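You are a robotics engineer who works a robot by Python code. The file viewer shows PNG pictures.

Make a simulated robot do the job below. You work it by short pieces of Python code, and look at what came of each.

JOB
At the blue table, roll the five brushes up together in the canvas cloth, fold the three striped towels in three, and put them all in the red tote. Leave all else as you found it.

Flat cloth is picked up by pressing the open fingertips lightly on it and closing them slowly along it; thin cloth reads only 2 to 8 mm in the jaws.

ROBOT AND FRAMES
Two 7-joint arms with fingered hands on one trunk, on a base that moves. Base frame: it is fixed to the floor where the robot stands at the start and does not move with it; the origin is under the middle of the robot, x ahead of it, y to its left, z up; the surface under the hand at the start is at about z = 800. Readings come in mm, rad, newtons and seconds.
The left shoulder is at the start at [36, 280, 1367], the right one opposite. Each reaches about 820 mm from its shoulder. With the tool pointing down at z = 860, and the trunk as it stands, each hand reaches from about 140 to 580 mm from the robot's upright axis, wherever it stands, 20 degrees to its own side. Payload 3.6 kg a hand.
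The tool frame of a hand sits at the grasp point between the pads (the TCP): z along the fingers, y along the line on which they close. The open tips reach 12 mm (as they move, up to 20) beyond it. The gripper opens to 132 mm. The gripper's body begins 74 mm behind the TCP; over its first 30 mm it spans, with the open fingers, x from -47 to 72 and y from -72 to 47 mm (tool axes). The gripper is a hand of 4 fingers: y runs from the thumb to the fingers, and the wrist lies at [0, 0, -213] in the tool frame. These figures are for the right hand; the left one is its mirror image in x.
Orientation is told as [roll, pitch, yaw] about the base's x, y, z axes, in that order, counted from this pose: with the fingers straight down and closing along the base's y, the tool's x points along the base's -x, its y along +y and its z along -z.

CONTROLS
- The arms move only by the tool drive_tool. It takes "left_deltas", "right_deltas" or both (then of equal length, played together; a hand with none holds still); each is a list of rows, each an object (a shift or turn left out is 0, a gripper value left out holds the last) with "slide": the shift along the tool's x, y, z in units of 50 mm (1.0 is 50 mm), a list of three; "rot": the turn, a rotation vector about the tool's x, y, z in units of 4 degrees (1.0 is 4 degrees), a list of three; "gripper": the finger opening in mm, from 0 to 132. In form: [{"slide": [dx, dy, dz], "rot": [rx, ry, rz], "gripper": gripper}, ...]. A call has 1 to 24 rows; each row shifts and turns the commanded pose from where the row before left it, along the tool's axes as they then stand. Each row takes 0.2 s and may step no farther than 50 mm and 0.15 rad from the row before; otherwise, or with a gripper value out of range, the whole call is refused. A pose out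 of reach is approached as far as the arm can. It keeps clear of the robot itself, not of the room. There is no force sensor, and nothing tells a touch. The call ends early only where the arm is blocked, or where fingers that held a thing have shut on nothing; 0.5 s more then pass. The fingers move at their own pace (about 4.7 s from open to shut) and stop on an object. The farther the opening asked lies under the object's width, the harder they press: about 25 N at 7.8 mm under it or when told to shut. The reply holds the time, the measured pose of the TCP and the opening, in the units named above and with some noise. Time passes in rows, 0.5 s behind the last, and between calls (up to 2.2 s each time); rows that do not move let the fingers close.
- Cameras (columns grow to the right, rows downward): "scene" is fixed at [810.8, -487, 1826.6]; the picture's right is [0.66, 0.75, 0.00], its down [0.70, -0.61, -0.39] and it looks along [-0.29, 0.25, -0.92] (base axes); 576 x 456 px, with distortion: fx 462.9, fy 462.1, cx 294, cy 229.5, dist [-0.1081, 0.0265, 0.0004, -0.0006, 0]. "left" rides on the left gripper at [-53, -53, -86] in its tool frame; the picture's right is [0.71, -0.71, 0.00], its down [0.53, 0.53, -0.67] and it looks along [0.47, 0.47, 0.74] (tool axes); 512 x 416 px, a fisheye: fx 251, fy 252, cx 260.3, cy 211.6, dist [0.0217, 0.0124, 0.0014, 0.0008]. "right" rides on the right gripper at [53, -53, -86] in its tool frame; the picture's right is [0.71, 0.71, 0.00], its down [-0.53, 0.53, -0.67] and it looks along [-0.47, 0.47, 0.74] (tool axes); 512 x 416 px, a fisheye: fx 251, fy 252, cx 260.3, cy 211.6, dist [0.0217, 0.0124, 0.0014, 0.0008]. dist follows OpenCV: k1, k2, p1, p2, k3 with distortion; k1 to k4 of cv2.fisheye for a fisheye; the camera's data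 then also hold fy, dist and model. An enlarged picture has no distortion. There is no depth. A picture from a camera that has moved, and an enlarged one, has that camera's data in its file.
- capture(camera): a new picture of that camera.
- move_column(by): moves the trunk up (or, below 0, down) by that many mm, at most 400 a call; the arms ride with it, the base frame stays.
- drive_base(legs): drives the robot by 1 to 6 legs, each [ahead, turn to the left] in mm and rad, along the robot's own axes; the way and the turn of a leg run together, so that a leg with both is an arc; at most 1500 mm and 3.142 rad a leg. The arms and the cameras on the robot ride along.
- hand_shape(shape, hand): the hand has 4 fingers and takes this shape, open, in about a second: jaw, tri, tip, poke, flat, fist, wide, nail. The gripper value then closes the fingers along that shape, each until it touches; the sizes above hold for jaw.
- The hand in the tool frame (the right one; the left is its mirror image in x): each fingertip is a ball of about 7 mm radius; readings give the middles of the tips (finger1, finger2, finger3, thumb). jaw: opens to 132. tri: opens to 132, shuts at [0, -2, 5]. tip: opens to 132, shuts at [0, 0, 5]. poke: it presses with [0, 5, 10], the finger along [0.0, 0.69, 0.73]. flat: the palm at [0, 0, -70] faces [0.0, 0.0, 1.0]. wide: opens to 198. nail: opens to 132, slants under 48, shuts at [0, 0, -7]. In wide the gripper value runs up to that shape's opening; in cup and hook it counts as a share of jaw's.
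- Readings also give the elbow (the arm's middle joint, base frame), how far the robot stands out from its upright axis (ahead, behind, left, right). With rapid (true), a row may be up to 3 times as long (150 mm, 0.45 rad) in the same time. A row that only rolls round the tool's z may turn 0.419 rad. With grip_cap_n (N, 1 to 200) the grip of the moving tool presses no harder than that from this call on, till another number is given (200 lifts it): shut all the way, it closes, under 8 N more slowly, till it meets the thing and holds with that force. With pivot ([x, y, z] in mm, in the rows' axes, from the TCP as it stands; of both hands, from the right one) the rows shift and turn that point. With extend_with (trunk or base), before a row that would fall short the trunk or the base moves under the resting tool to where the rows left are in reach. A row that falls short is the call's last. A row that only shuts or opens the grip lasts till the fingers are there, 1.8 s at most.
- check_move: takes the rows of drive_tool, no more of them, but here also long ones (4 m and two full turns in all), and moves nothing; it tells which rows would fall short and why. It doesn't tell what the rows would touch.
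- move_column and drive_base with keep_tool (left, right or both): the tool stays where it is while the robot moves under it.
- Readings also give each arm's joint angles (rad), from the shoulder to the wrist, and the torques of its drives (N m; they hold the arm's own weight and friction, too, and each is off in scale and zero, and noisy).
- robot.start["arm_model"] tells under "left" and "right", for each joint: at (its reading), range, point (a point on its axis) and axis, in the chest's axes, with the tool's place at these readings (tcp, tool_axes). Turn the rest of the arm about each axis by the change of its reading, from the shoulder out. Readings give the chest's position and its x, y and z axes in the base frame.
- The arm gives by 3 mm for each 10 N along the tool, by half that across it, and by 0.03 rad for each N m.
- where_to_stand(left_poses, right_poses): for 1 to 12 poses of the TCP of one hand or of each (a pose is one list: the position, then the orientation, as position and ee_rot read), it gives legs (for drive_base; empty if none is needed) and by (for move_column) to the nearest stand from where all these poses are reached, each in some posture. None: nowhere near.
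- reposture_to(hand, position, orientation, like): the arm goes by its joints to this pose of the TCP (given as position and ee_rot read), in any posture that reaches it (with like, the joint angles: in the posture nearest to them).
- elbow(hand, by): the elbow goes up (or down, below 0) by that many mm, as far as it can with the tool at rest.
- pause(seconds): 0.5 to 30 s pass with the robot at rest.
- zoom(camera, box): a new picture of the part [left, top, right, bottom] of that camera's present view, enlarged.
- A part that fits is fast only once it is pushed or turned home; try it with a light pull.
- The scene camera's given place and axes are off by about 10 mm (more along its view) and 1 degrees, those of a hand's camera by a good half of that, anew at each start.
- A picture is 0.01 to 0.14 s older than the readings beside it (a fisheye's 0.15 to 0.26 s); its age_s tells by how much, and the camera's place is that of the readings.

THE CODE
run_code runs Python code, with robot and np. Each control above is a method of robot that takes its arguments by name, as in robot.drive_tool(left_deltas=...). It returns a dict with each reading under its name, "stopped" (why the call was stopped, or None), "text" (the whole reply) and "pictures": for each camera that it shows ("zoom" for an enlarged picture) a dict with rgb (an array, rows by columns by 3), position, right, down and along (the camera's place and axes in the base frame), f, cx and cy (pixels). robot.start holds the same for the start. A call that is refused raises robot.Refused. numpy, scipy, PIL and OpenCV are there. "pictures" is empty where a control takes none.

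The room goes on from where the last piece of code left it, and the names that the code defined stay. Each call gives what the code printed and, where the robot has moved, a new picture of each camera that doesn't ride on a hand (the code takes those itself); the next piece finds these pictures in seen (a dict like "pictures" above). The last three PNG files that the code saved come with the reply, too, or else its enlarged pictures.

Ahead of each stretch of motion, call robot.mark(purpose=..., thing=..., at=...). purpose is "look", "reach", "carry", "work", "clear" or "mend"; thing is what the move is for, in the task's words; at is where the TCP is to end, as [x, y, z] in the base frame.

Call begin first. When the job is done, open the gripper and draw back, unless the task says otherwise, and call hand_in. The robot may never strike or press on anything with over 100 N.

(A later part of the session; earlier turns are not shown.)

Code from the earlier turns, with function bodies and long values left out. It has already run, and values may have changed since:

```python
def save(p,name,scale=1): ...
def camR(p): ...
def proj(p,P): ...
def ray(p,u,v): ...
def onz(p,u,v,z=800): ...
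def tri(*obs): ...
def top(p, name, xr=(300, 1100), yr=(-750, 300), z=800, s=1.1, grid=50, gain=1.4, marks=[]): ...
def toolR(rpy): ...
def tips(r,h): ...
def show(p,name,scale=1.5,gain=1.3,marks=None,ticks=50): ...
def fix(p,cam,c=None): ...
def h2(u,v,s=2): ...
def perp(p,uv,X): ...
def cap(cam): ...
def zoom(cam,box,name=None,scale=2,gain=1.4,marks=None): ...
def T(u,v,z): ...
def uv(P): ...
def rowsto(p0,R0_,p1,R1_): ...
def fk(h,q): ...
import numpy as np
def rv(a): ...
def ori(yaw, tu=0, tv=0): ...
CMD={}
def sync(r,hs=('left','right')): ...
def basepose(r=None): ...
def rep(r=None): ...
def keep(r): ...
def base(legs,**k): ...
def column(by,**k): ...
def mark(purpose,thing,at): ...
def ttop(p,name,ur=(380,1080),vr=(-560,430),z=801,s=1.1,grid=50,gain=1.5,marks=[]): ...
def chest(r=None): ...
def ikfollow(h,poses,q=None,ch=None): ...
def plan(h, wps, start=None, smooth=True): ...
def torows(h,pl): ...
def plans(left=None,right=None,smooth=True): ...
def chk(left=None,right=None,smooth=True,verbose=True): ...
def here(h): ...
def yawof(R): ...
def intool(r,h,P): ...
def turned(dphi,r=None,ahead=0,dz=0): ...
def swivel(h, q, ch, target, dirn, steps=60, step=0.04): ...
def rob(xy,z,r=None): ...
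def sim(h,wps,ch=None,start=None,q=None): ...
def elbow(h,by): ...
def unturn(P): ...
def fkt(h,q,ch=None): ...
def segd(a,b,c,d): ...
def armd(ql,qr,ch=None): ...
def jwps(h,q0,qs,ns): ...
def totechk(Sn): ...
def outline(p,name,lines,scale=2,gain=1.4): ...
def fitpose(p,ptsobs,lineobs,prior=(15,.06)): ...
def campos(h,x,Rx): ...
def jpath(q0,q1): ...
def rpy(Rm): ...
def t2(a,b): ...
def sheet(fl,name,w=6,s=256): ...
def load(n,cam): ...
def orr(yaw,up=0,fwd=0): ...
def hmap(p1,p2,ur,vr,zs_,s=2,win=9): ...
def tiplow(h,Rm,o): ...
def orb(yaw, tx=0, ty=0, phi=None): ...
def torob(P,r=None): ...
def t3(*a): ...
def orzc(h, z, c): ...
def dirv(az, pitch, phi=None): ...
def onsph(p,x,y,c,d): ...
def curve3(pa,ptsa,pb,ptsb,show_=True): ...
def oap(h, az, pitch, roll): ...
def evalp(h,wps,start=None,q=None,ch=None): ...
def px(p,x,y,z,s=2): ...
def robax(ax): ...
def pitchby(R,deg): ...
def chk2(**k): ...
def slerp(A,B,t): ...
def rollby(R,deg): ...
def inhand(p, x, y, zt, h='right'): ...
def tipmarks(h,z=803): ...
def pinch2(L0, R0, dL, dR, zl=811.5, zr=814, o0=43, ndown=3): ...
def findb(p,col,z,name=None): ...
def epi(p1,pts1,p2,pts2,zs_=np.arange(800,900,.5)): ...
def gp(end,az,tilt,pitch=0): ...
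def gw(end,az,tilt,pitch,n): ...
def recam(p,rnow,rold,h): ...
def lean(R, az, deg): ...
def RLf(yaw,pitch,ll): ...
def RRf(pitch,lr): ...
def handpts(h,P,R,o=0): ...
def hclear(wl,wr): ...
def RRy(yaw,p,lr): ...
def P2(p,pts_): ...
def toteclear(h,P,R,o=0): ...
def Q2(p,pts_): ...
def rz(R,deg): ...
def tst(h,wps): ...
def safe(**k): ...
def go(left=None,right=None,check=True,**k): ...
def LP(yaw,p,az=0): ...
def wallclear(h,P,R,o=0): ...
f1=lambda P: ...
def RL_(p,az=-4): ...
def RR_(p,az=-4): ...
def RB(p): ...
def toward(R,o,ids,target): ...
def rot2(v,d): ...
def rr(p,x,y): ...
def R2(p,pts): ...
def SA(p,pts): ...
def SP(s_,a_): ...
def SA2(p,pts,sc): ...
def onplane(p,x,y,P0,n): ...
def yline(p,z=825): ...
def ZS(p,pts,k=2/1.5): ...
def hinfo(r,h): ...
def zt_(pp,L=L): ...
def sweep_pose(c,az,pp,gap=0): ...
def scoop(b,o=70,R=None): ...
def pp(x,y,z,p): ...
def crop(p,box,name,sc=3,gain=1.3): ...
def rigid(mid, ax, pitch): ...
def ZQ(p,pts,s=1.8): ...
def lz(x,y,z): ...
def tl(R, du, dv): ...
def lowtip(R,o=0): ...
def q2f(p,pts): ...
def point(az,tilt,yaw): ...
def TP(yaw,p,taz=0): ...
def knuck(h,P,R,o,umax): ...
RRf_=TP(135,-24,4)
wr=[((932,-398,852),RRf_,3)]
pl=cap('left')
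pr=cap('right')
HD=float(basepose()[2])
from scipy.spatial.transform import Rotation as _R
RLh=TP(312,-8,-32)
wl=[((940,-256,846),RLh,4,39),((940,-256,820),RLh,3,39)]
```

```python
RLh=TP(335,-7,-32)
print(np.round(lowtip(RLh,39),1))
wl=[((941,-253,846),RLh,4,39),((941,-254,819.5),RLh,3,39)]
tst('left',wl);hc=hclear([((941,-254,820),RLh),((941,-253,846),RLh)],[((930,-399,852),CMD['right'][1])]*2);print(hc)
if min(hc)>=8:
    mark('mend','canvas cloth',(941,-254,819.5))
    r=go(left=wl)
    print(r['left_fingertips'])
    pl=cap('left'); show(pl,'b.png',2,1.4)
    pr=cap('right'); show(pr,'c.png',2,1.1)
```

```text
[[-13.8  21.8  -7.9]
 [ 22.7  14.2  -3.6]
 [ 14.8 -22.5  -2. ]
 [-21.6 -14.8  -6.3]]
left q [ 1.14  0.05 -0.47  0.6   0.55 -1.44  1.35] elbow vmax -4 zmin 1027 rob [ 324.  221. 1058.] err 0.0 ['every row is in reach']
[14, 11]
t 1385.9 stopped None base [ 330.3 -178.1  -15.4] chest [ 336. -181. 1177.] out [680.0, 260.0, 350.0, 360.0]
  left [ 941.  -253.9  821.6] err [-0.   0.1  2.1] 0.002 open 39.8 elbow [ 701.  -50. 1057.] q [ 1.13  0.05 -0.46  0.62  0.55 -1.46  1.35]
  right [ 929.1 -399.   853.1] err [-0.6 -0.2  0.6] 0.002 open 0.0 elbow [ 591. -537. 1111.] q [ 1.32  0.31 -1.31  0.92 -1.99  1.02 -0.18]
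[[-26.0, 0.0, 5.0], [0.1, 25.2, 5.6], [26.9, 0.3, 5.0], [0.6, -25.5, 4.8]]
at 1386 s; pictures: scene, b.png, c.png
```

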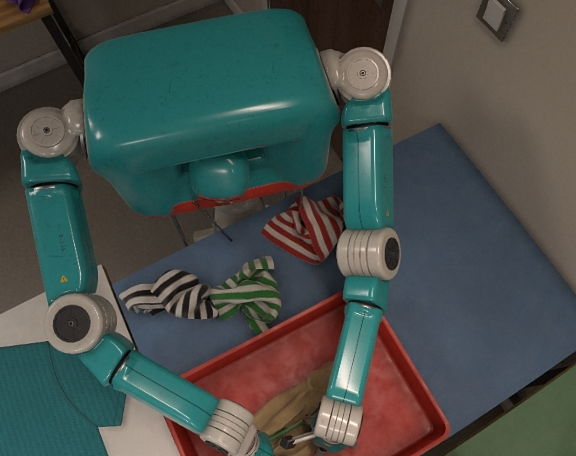

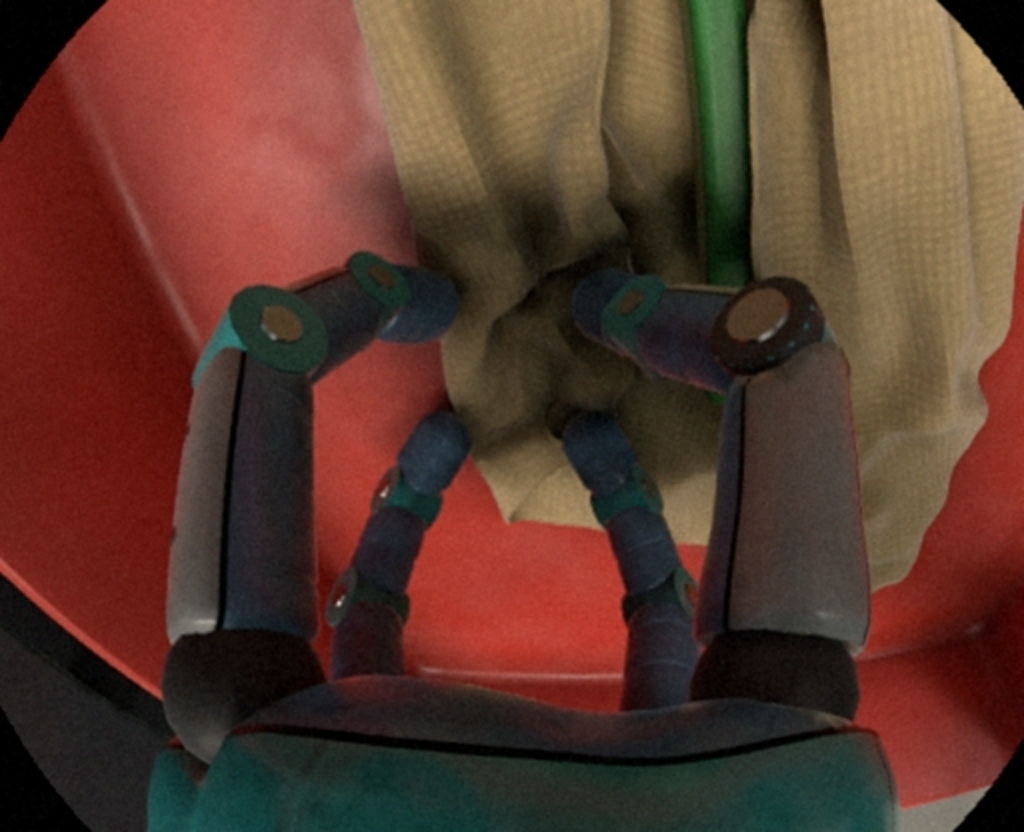

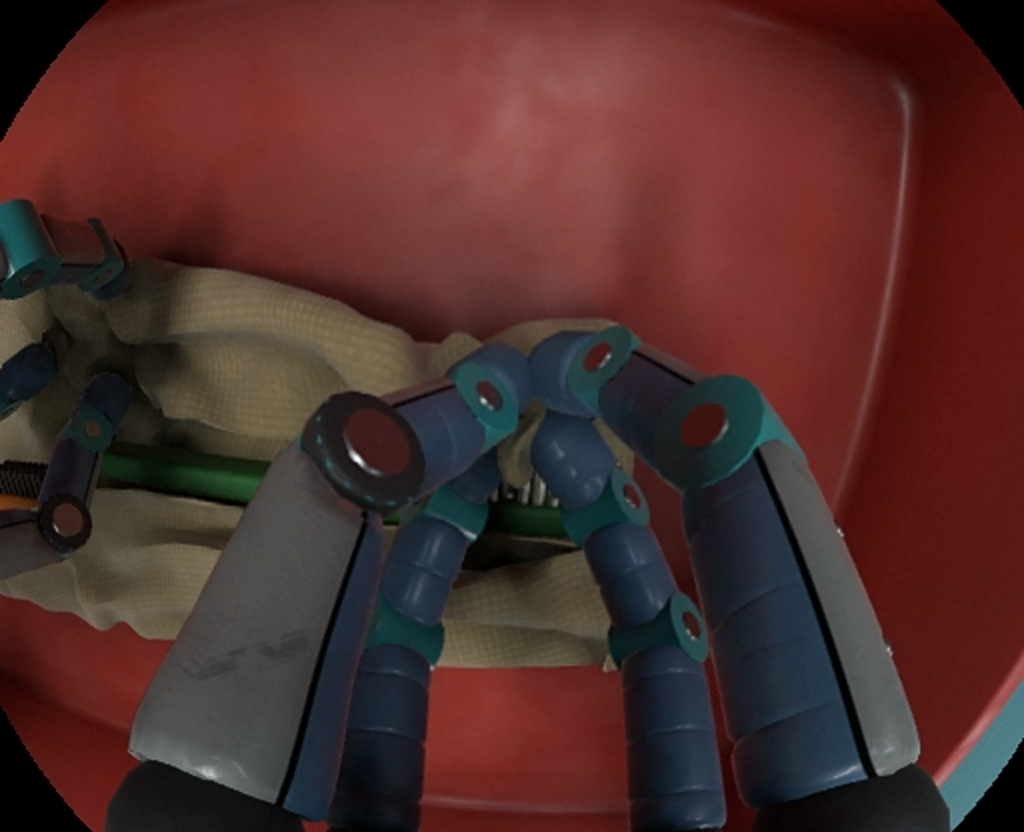

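```python
r=go(left=[((941,-254,818.5),RLh,1,39),(None,None,1,0)],grip_cap_n=12)
print(r['left_fingertips'])
mark('work','canvas cloth',(830,-220,850))
RLi=TP(322,-10,-25)
r=go(left=[((932,-238,856),RLi,4)])
print(r['left_fingertips'],r['right_fingertips'])
pl=cap('left'); show(pl,'b.png',2,1.3)
pr=cap('right'); show(pr,'c.png',2,1.1)
pz=zoom('scene',[225,350,375,456],'a.png',1.8,1.2)
```

```text
t 1388.3 stopped None base [ 330.3 -178.2  -15.4] chest [ 336. -180. 1176.] out [680.0, 260.0, 350.0, 360.0]
  left [ 942.  -254.   822.4] err [ 1.  -0.   3.9] 0.006 open 0.0 elbow [ 701.  -50. 1057.] q [ 1.13  0.05 -0.46  0.63  0.54 -1.46  1.35]
  right [ 929.1 -399.   852.9] err [-0.6 -0.2  0.4] 0.000 open 0.0 elbow [ 592. -536. 1111.] q [ 1.32  0.31 -1.31  0.92 -1.99  1.01 -0.18]
[[-5.4, -0.2, 9.8], [-0.3, 3.8, 8.4], [9.5, -0.1, 6.9], [0.1, -10.6, 7.0]]
t 1389.8 stopped None base [ 330.3 -178.2  -15.4] chest [ 337. -181. 1176.] out [680.0, 260.0, 340.0, 360.0]
  left [ 931.7 -238.   855.8] err [-0.3  0.  -0.2] 0.005 open 0.0 elbow [ 703.  -10. 1030.] q [ 1.02  0.14 -0.48  1.    0.53 -1.62  1.35]
  right [ 929.5 -399.2  852.8] err [-0.1 -0.4  0.3] 0.000 open 0.0 elbow [ 592. -536. 1111.] q [ 1.32  0.31 -1.31  0.92 -1.99  1.02 -0.18]
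[[-5.4, -0.2, 9.8], [-0.2, 3.1, 9.0], [8.4, -0.5, 6.0], [0.1, -10.6, 7.0]] [[10.4, 0.6, 7.1], [0.7, 9.5, 4.1], [-9.9, 0.1, 5.4], [-0.3, -6.3, 6.8]]
at 1390 s; pictures: scene, b.png, c.png, a.png
```

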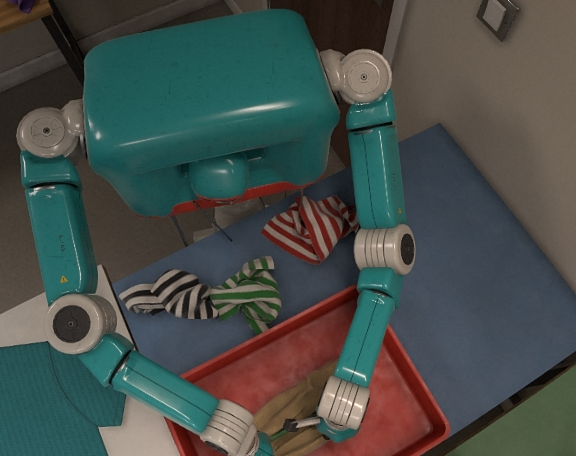

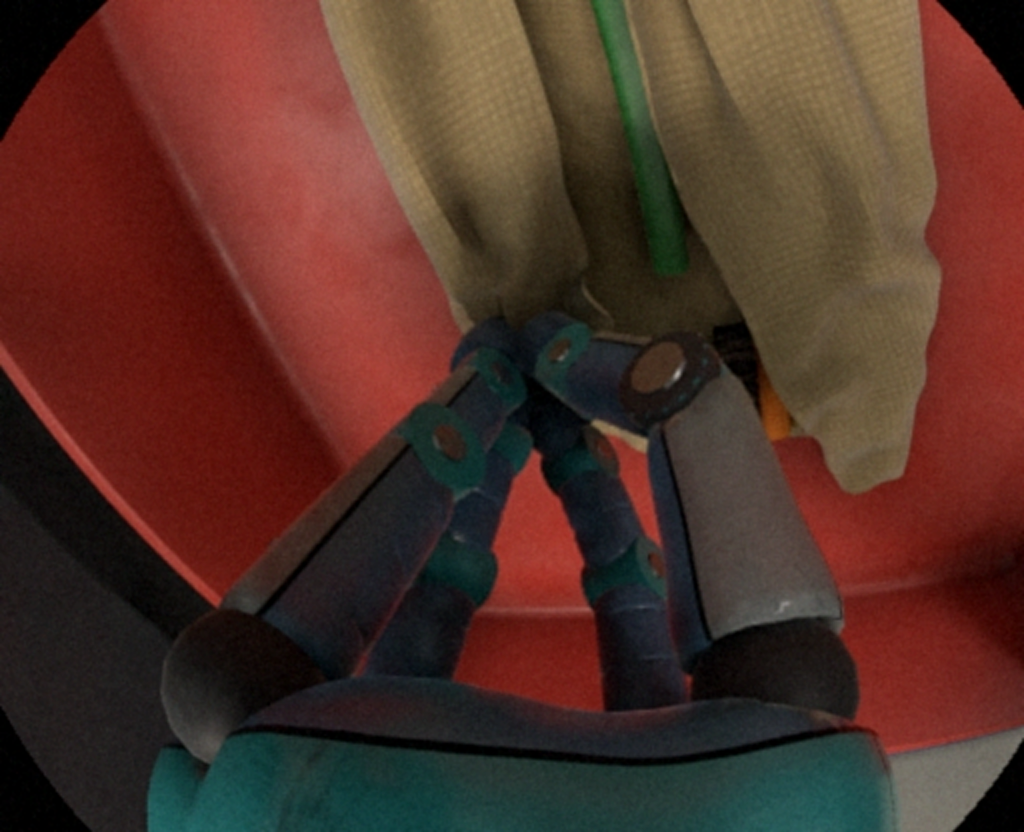

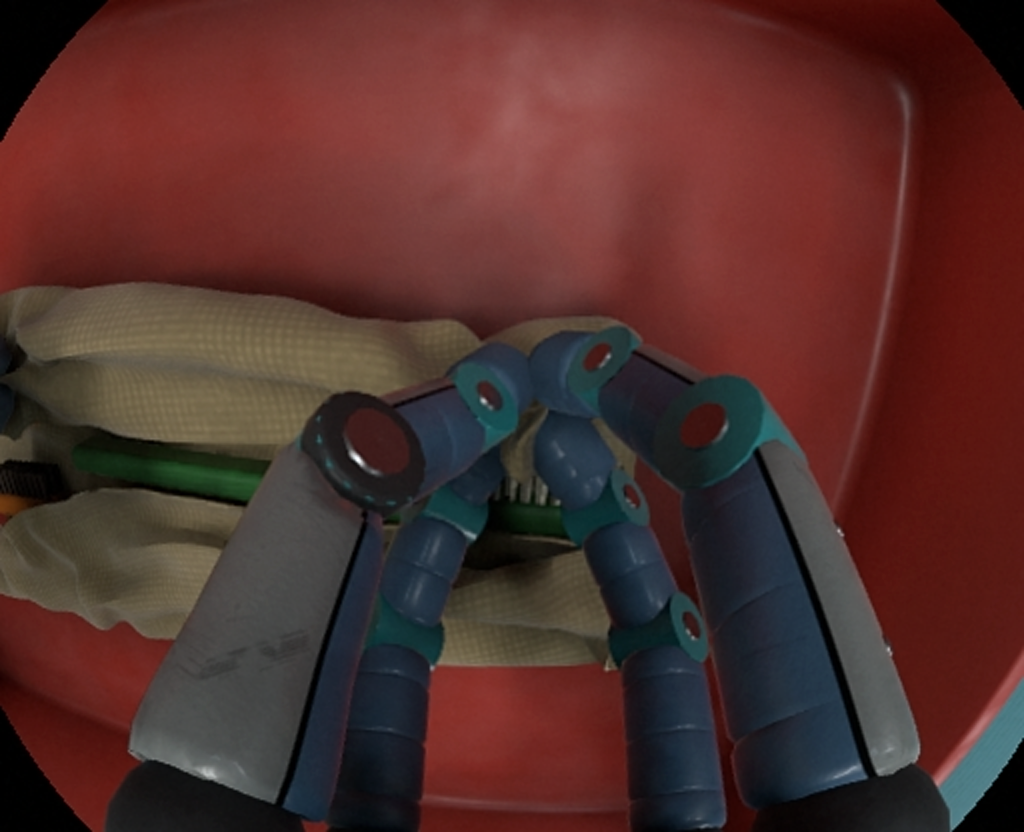

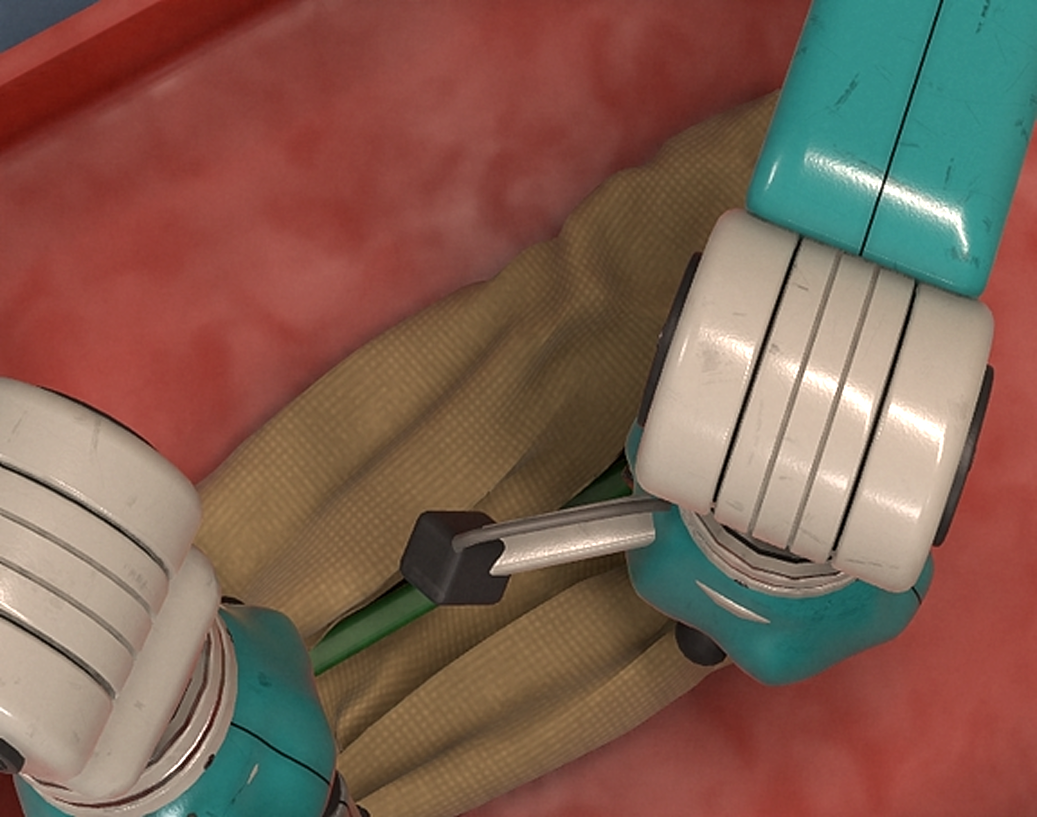

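```python
RLi=TP(322,-10,-22);RRi=TP(135,-18,2)
wl=[((915,-230,870),RLi,2),((888,-226,870),RLi,3)]
wr=[((918,-401,868),None,2),((893,-402,868),RRi,3)]
tst('left',wl);tst('right',wr);print(hclear([((888,-226,870),RLi)],[((893,-402,868),RRi)]))
r=go(left=wl,right=wr)
print(r['left_fingertips'],r['right_fingertips'])
pl=cap('left'); show(pl,'b.png',2,1.3)
pr=cap('right'); show(pr,'c.png',2,1.1)
pz=zoom('scene',[225,350,375,456],'a.png',1.8,1.2)
```

```text
left q [ 0.9   0.17 -0.49  1.3   0.51 -1.79  1.49] elbow vmax 12 zmin 1000 rob [ 295.  279. 1000.] err 0.0 ['every row is in reach']
right q [ 1.33  0.39 -1.31  1.08 -1.94  1.16 -0.09] elbow vmax -545 zmin 1115 rob [ 350. -298. 1122.] err 0.0 ['every row is in reach']
[39]
t 1391.3 stopped None base [ 330.4 -178.2  -15.4] chest [ 336. -180. 1176.] out [660.0, 260.0, 350.0, 360.0]
  left [ 887.3 -227.6  870.7] err [-0.7 -1.6  0.7] 0.011 open 0.0 elbow [688.  12. 999.] q [ 0.9   0.17 -0.48  1.31  0.51 -1.79  1.49]
  right [ 892.5 -399.3  869.1] err [-0.5  2.7  1.1] 0.005 open 0.0 elbow [ 588. -560. 1123.] q [ 1.34  0.39 -1.31  1.1  -1.94  1.16 -0.08]
[[-5.4, -0.2, 9.8], [-0.2, 3.1, 9.0], [8.4, -0.5, 6.0], [0.1, -10.6, 7.0]] [[10.4, 0.6, 7.1], [0.7, 9.5, 4.1], [-10.5, 0.3, 6.1], [0.3, -6.8, 7.3]]
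at 1393 s; pictures: scene, b.png, c.png, a.png
```

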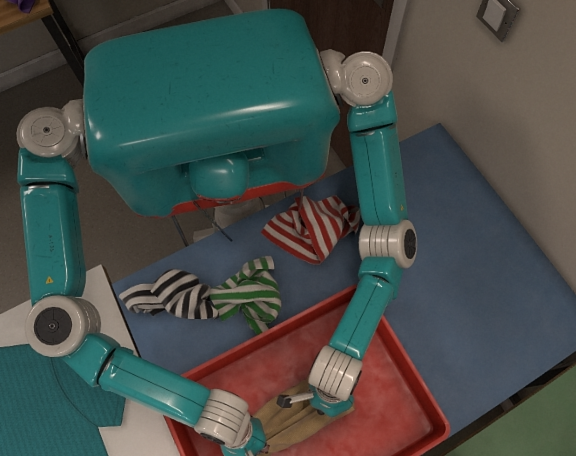

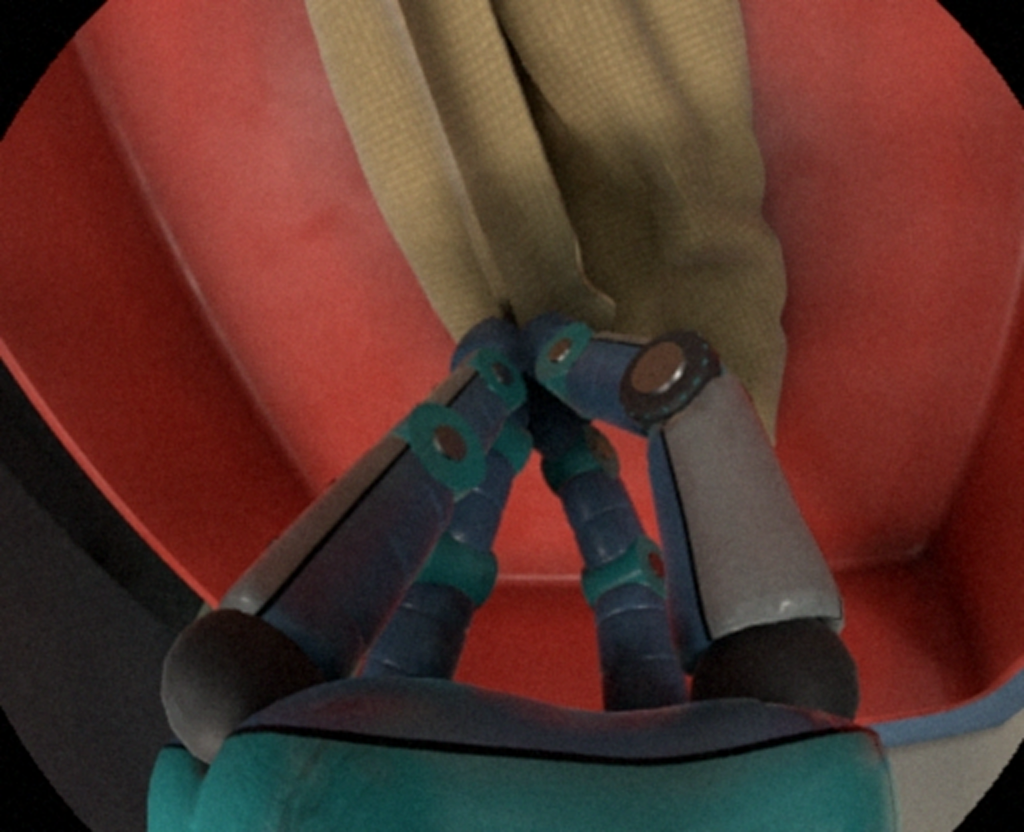

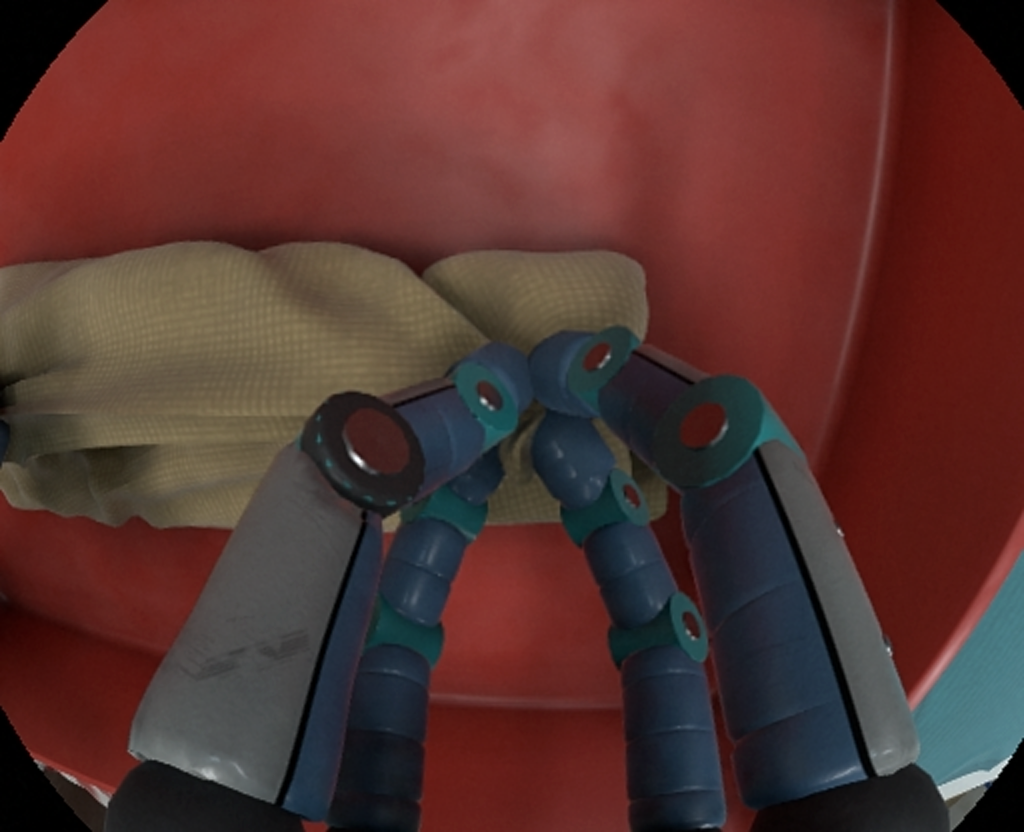

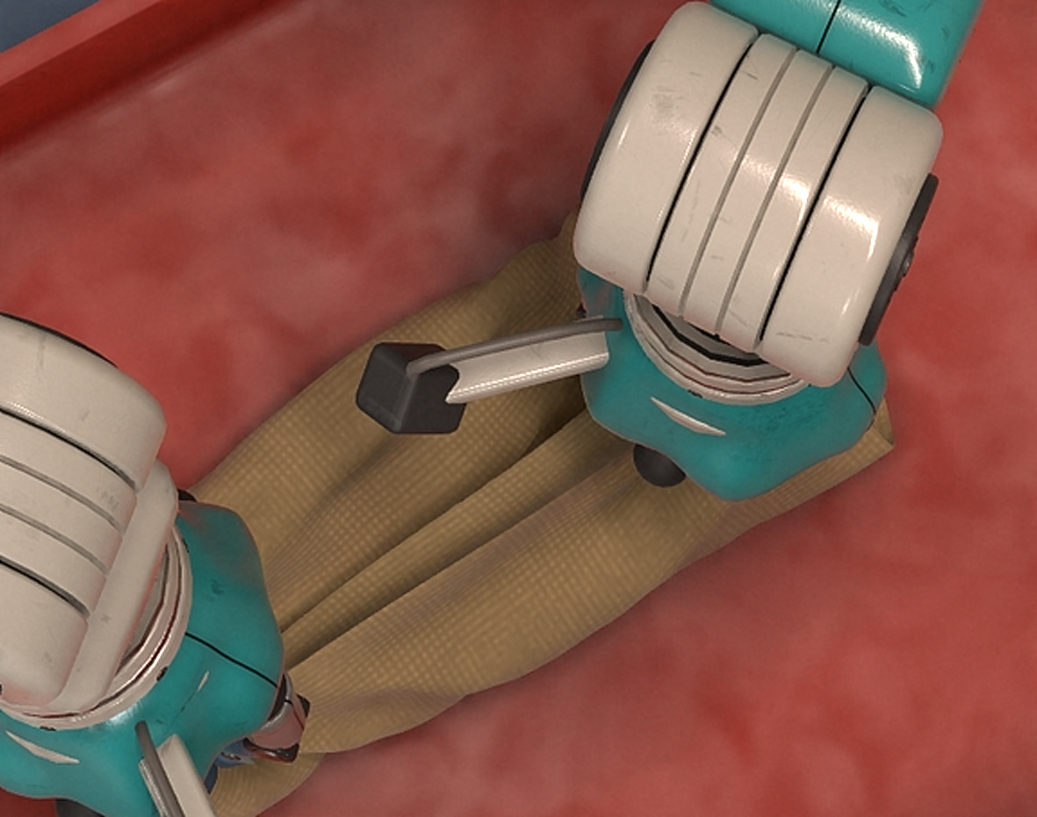

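```python
RLj=TP(318,-10,-18);RRj=TP(135,-12,0)
wl=[((862,-229,866),RLj,3),((842,-229,856),RLj,2)]
wr=[((868,-400,866),RRj,3),((848,-400,857),RRj,2)]
tst('left',wl);tst('right',wr);print(hclear([((842,-229,856),RLj)],[((848,-400,857),RRj)]))
r=go(left=wl,right=wr)
print(r['left_fingertips'],r['right_fingertips'])
pl=cap('left'); show(pl,'b.png',2,1.3)
pr=cap('right'); show(pr,'c.png',2,1.1)
pz=zoom('scene',[225,350,375,456],'a.png',1.8,1.2)
```

```text
left q [ 0.8   0.15 -0.54  1.47  0.46 -1.86  1.58] elbow vmax 19 zmin 973 rob [273. 280. 973.] err 0.0 ['every row is in reach']
right q [ 1.31  0.44 -1.33  1.23 -1.91  1.26  0.02] elbow vmax -559 zmin 1118 rob [ 347. -317. 1118.] err 0.0 ['every row is in reach']
[34]
t 1395.1 stopped None base [ 330.4 -178.2  -15.4] chest [ 336. -180. 1176.] out [630.0, 260.0, 350.0, 380.0]
  left [ 841.3 -229.6  856.5] err [-0.7 -0.6  0.5] 0.006 open 0.0 elbow [669.  20. 974.] q [ 0.8   0.16 -0.55  1.48  0.48 -1.86  1.59]
  right [ 847.8 -399.3  857.6] err [-0.2  0.7  0.6] 0.003 open 0.0 elbow [ 580. -577. 1120.] q [ 1.31  0.45 -1.32  1.24 -1.91  1.26  0.02]
[[-5.4, -0.2, 9.8], [-0.2, 3.1, 9.0], [8.4, -0.5, 6.0], [0.1, -10.6, 7.0]] [[10.4, 0.6, 7.1], [0.7, 9.5, 4.1], [-10.5, 0.3, 6.1], [-0.4, -6.1, 7.1]]
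at 1397 s; pictures: scene, b.png, c.png, a.png
```

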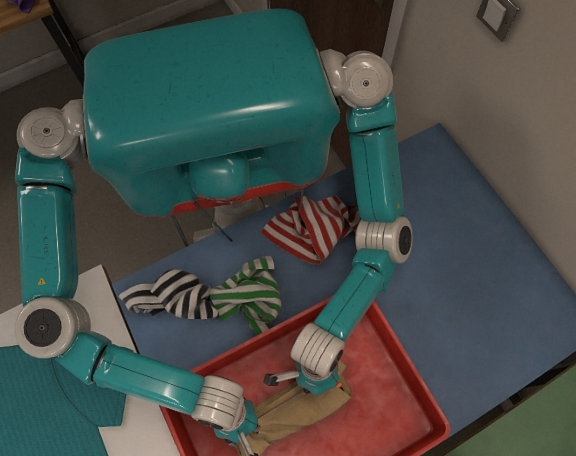

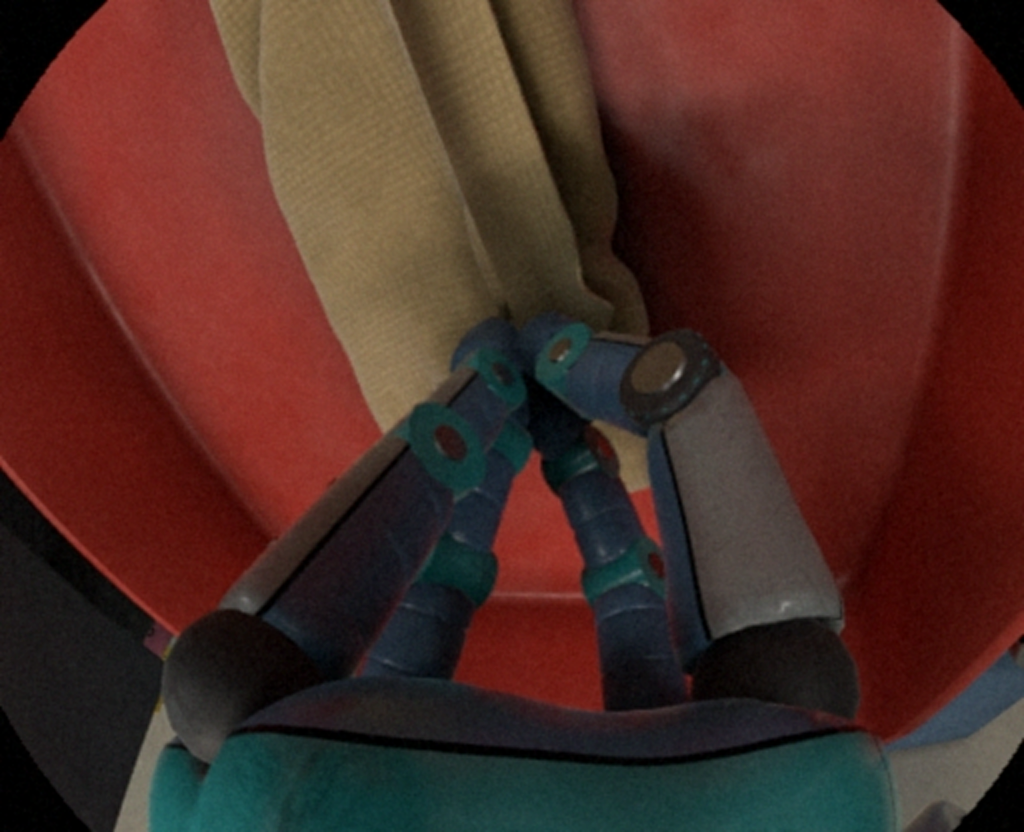

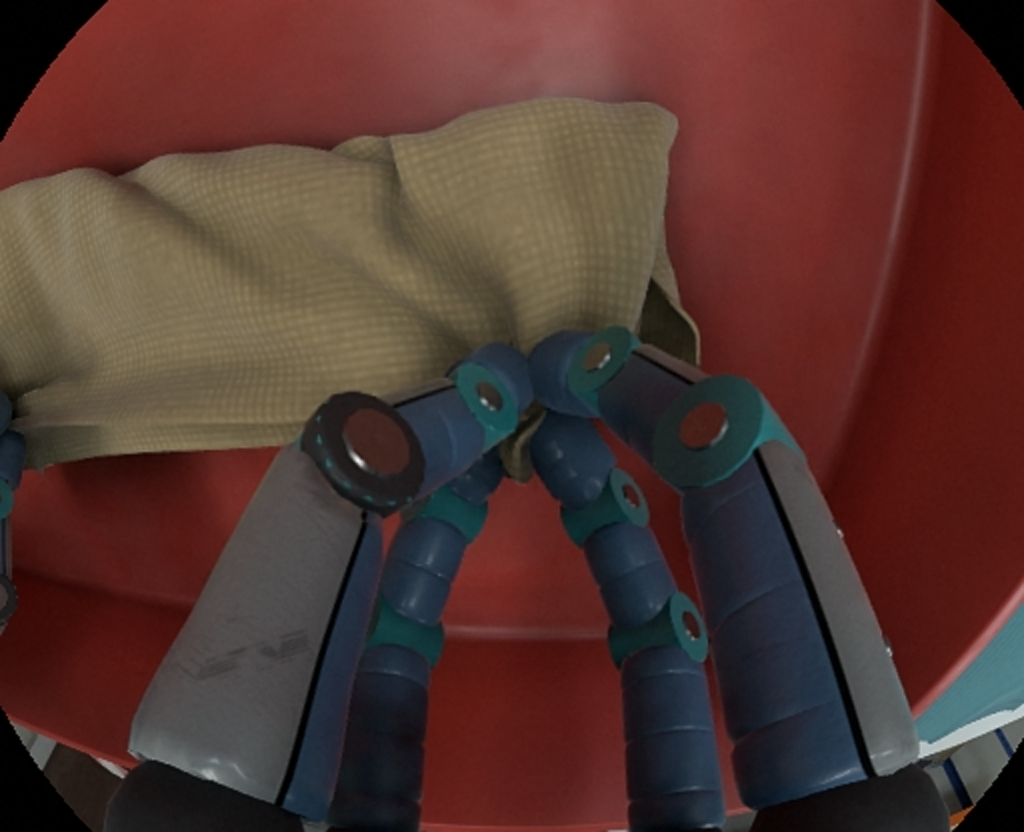

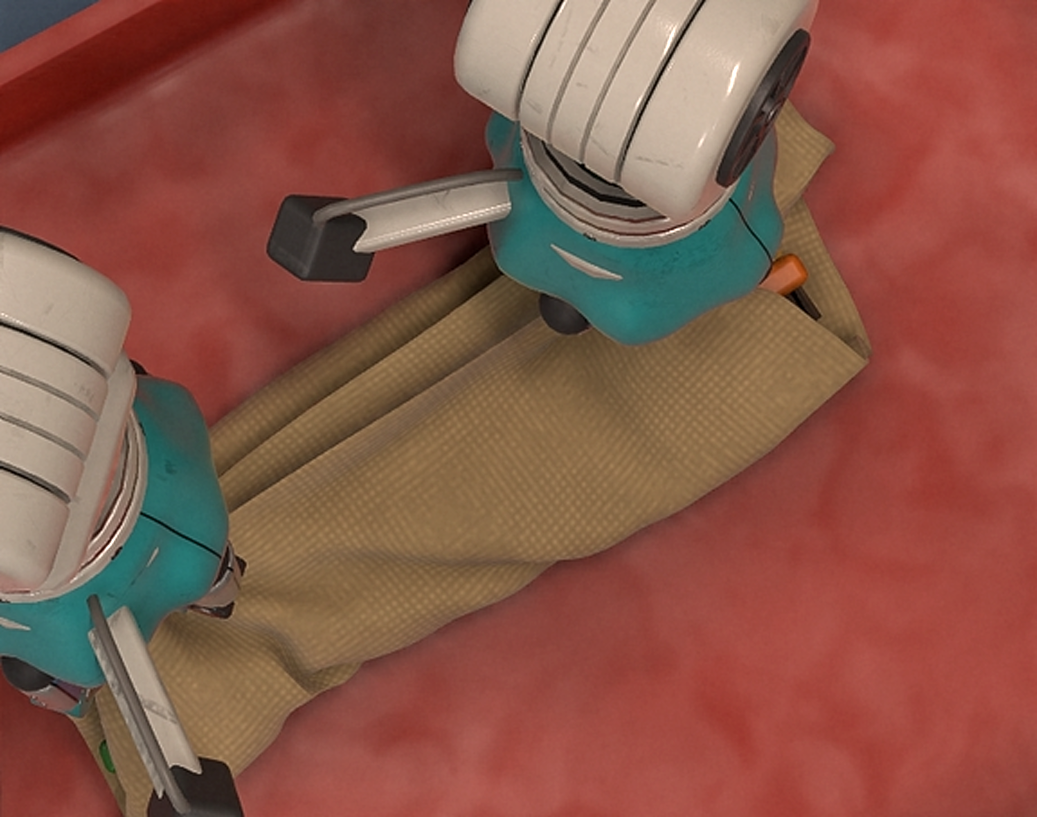

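```python
print(HD, basepose())
for h in ('left','right'):
    print(h, np.round(uv(CMD[h][0]),1))
ps=cap('scene')
pz=zoom('scene',[195,320,435,456],'a.png',1.8,1.0)
pl=cap('left'); show(pl,'b.png',1.8,1.0)
pr=cap('right'); show(pr,'c.png',1.8,1.0)
```

```text
-15.44574884335801 (np.float64(330.3757511141678), np.float64(-178.21398114555836), np.float64(-15.44574884335801))
left [ 842. -229.  856.]
right [ 848. -400.  857.]
at 1400 s; pictures: a.png, b.png, c.png
```

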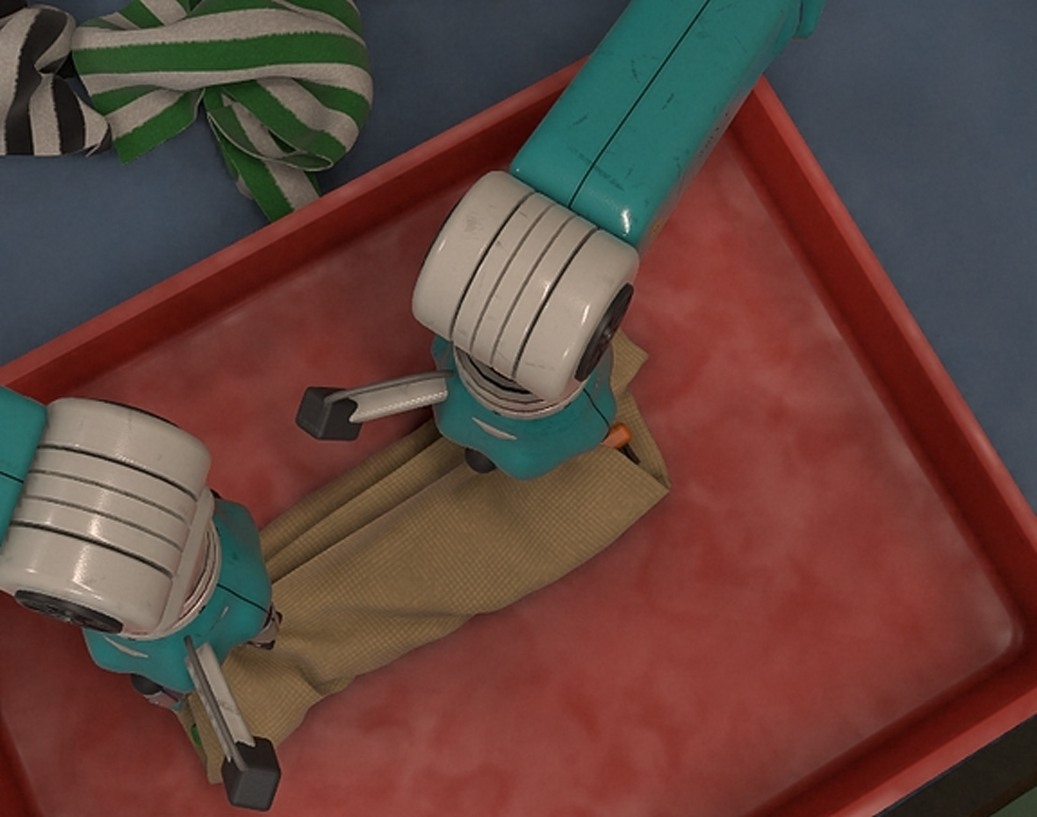

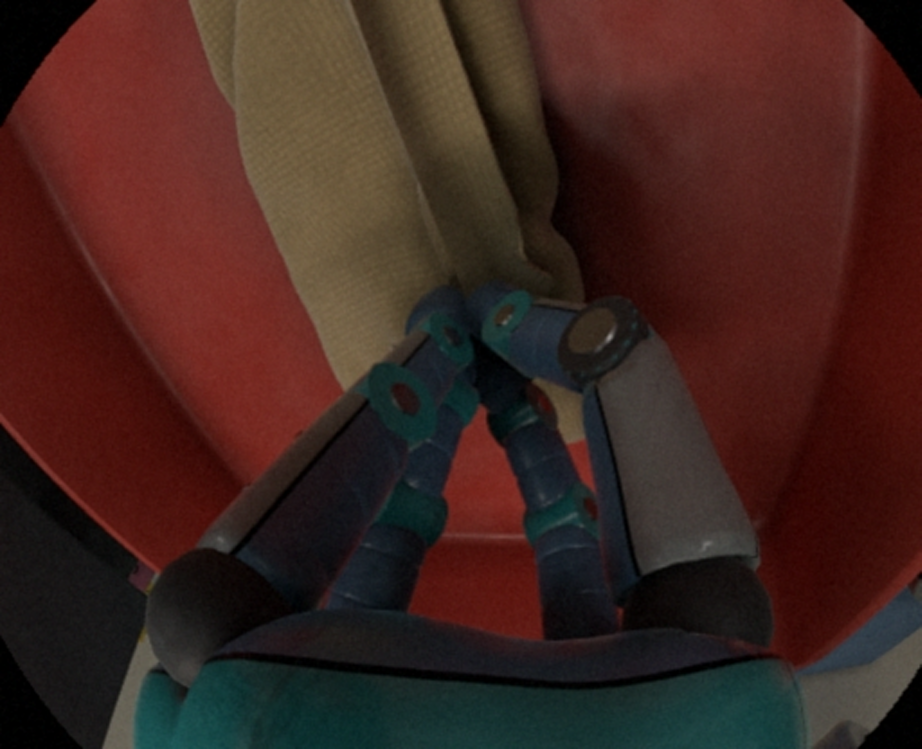

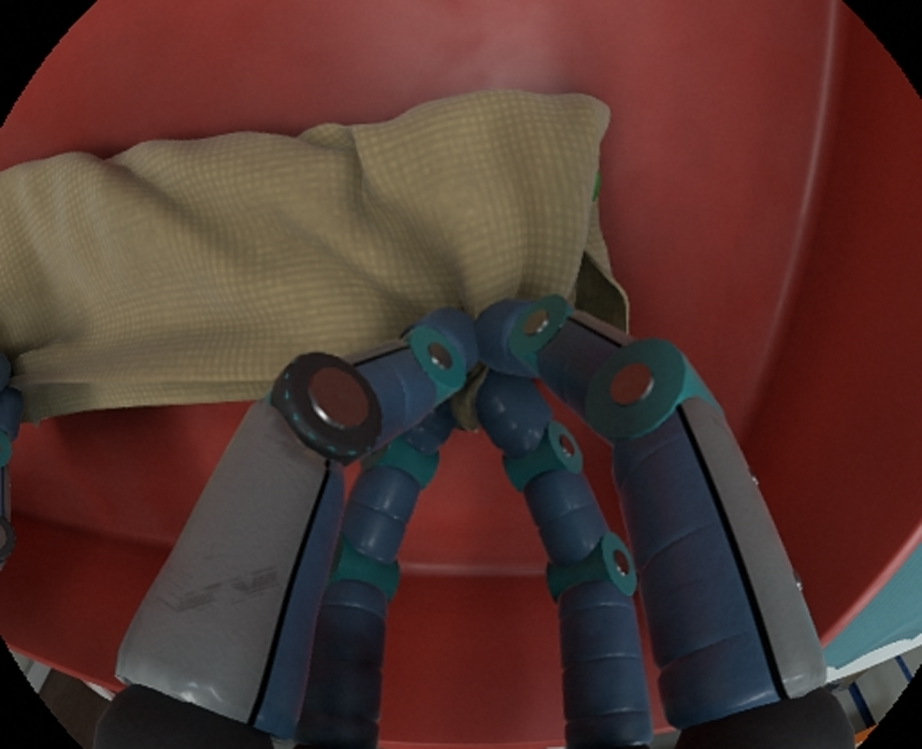

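```python
wl=[((832,-229,843),RLj,3)]
wr=[((836,-400,844),RRj,3)]
print(tst('left',wl)); print(tst('right',wr))
print(hclear([((832,-229,843),RLj)],[((836,-400,844),RRj)]))
print(lowtip(RLj,0)); print(lowtip(RRj,0))
```

```text
left q [ 0.77  0.16 -0.57  1.49  0.46 -1.84  1.6 ] elbow vmax 23 zmin 966 rob [266. 283. 966.] err 0.0 ['every row is in reach']
None
right q [ 1.28  0.46 -1.34  1.29 -1.93  1.24  0.06] elbow vmax -578 zmin 1112 rob [ 344. -325. 1112.] err 0.0 ['every row is in reach']
None
[33]
[[-2.599  5.769 -5.827]
 [ 6.82   3.254 -4.111]
 [ 4.251 -6.306 -4.021]
 [-5.169 -3.79  -5.737]]
[[ 5.881 -4.95  -3.862]
 [-3.802 -4.95  -5.92 ]
 [-3.802  4.95  -5.92 ]
 [ 5.881  4.95  -3.862]]
at 1402 s; pictures: scene
```

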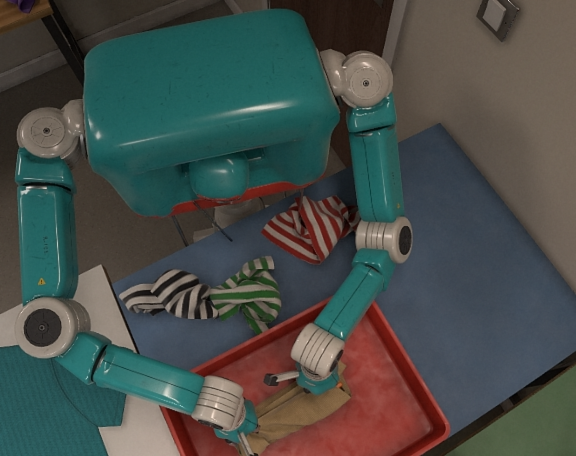

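```python
mark('work','canvas cloth round the five brushes',(832,-229,843))
r=go(left=wl,right=wr)
pz=zoom('scene',[195,320,435,456],'a.png',1.8,1.0)
pl=cap('left'); show(pl,'b.png',1.8,1.2)
pr=cap('right'); show(pr,'c.png',1.8,1.2)
```

```text
t 1403.3 stopped None base [ 330.4 -178.2  -15.4] chest [ 336. -180. 1176.] out [620.0, 260.0, 350.0, 390.0]
  left [ 831.4 -230.   843.8] err [-0.6 -1.   0.8] 0.006 open 0.0 elbow [661.  24. 965.] q [ 0.76  0.16 -0.57  1.5   0.46 -1.84  1.6 ]
  right [ 835.5 -399.7  844.4] err [-0.5  0.3  0.4] 0.003 open 0.0 elbow [ 575. -584. 1113.] q [ 1.28  0.46 -1.34  1.3  -1.93  1.24  0.06]
at 1403 s; pictures: scene, a.png, b.png, c.png
```

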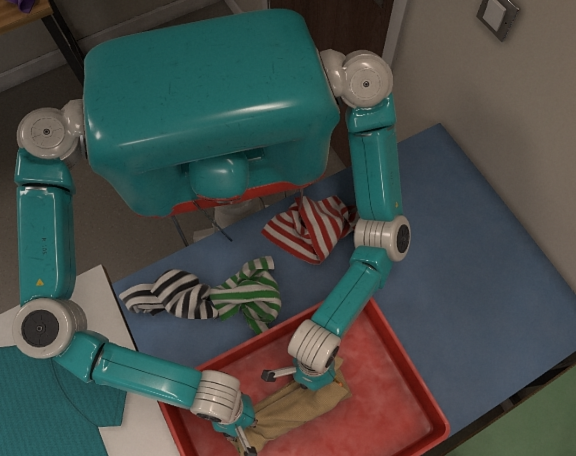

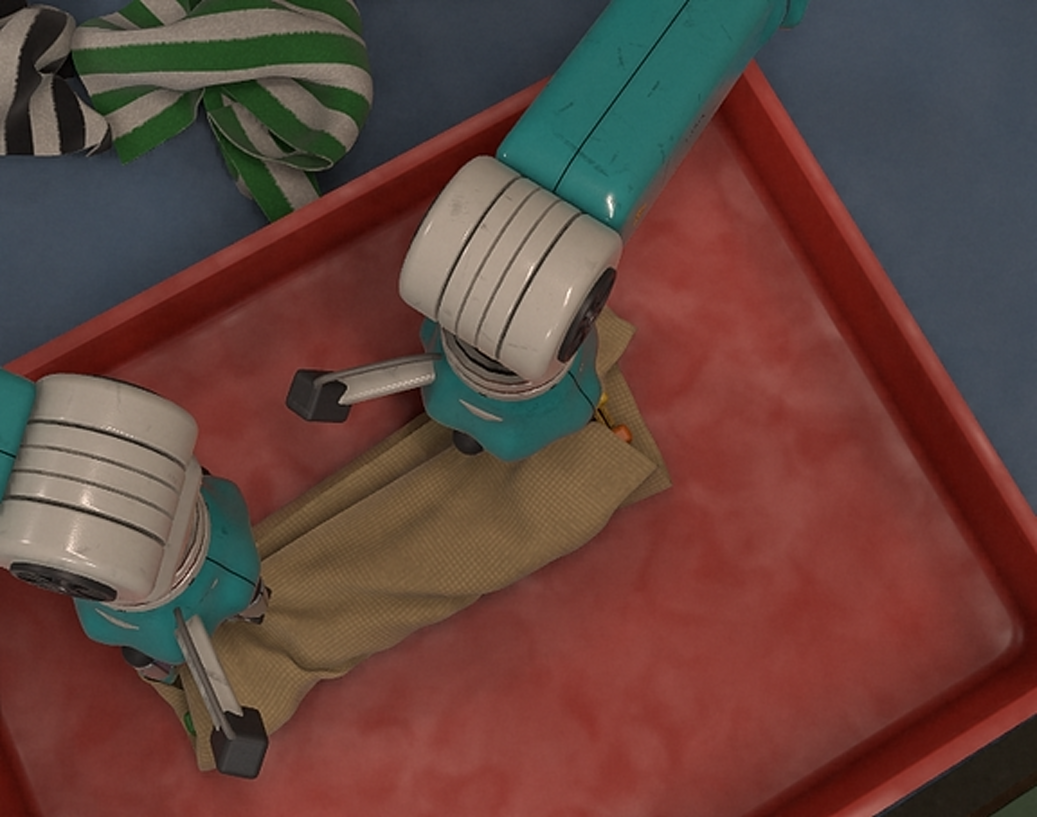

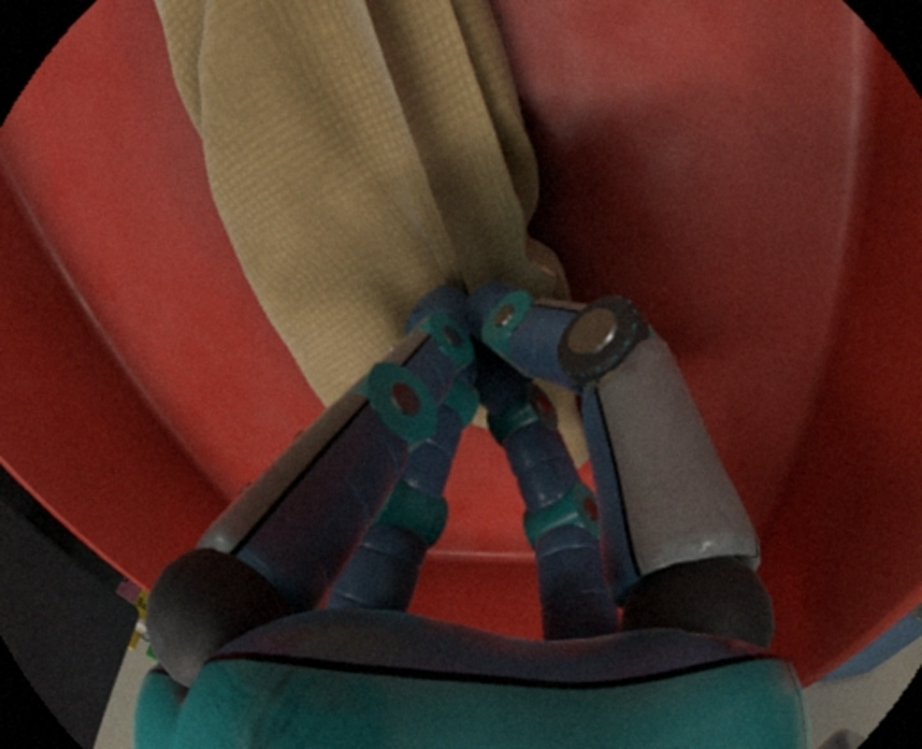

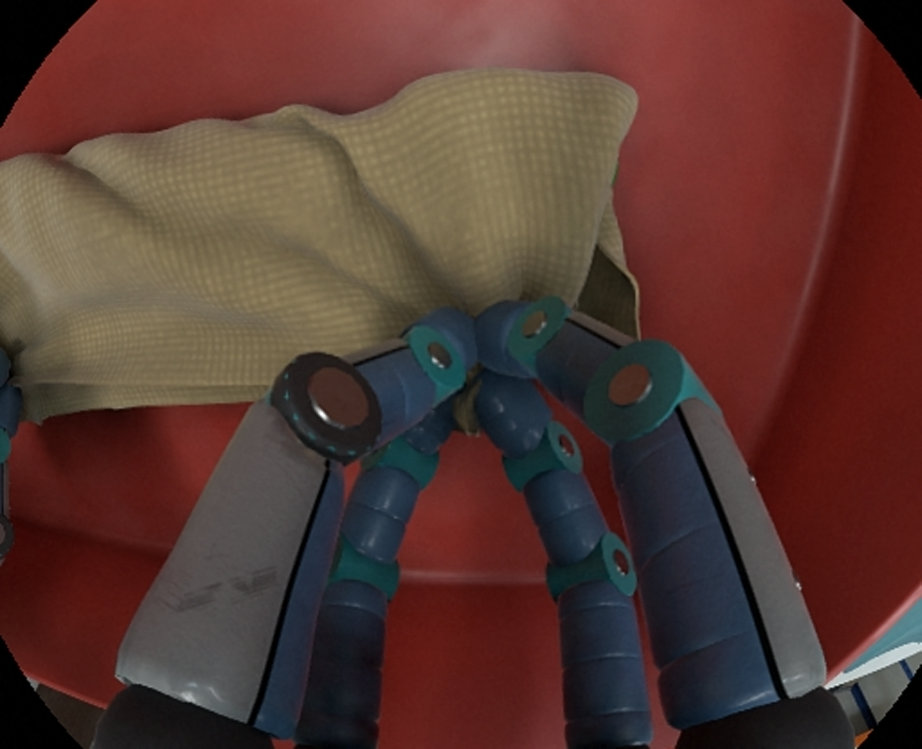

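```python
mark('clear','canvas roll',(790,-229,930))
wl=[((829,-229,842),RLj,2,14),((813,-229,842),RLj,4,32),((803,-229,865),RLj,2,34),((790,-225,930),RLj,3,36)]
wr=[((833,-400,843),RRj,2,14),((817,-400,843),RRj,4,32),((807,-400,866),RRj,2,34),((794,-402,930),RRj,3,36)]
tst('left',wl); tst('right',wr)
print(hclear([(w[0],w[1]) for w in wl],[(w[0],w[1]) for w in wr]))
print([toteclear('left',w[0],w[1],36) for w in wl],[toteclear('right',w[0],w[1],36) for w in wr])
```

```text
left q [ 0.93  0.3  -0.69  1.75  0.77 -2.01  1.91] elbow vmax 41 zmin 957 rob [ 301.  311. 1012.] err 2.4 ['every row is in reach']
right q [ 1.37  0.63 -1.27  1.62 -1.85  1.4   0.21] elbow vmax -584 zmin 1111 rob [ 343. -367. 1158.] err 0.0 ['every row is in reach']
[33, 33, 33, 39]
[46, 30, 20, 45] [59, 43, 33, 52]
at 1403 s; pictures: scene
```

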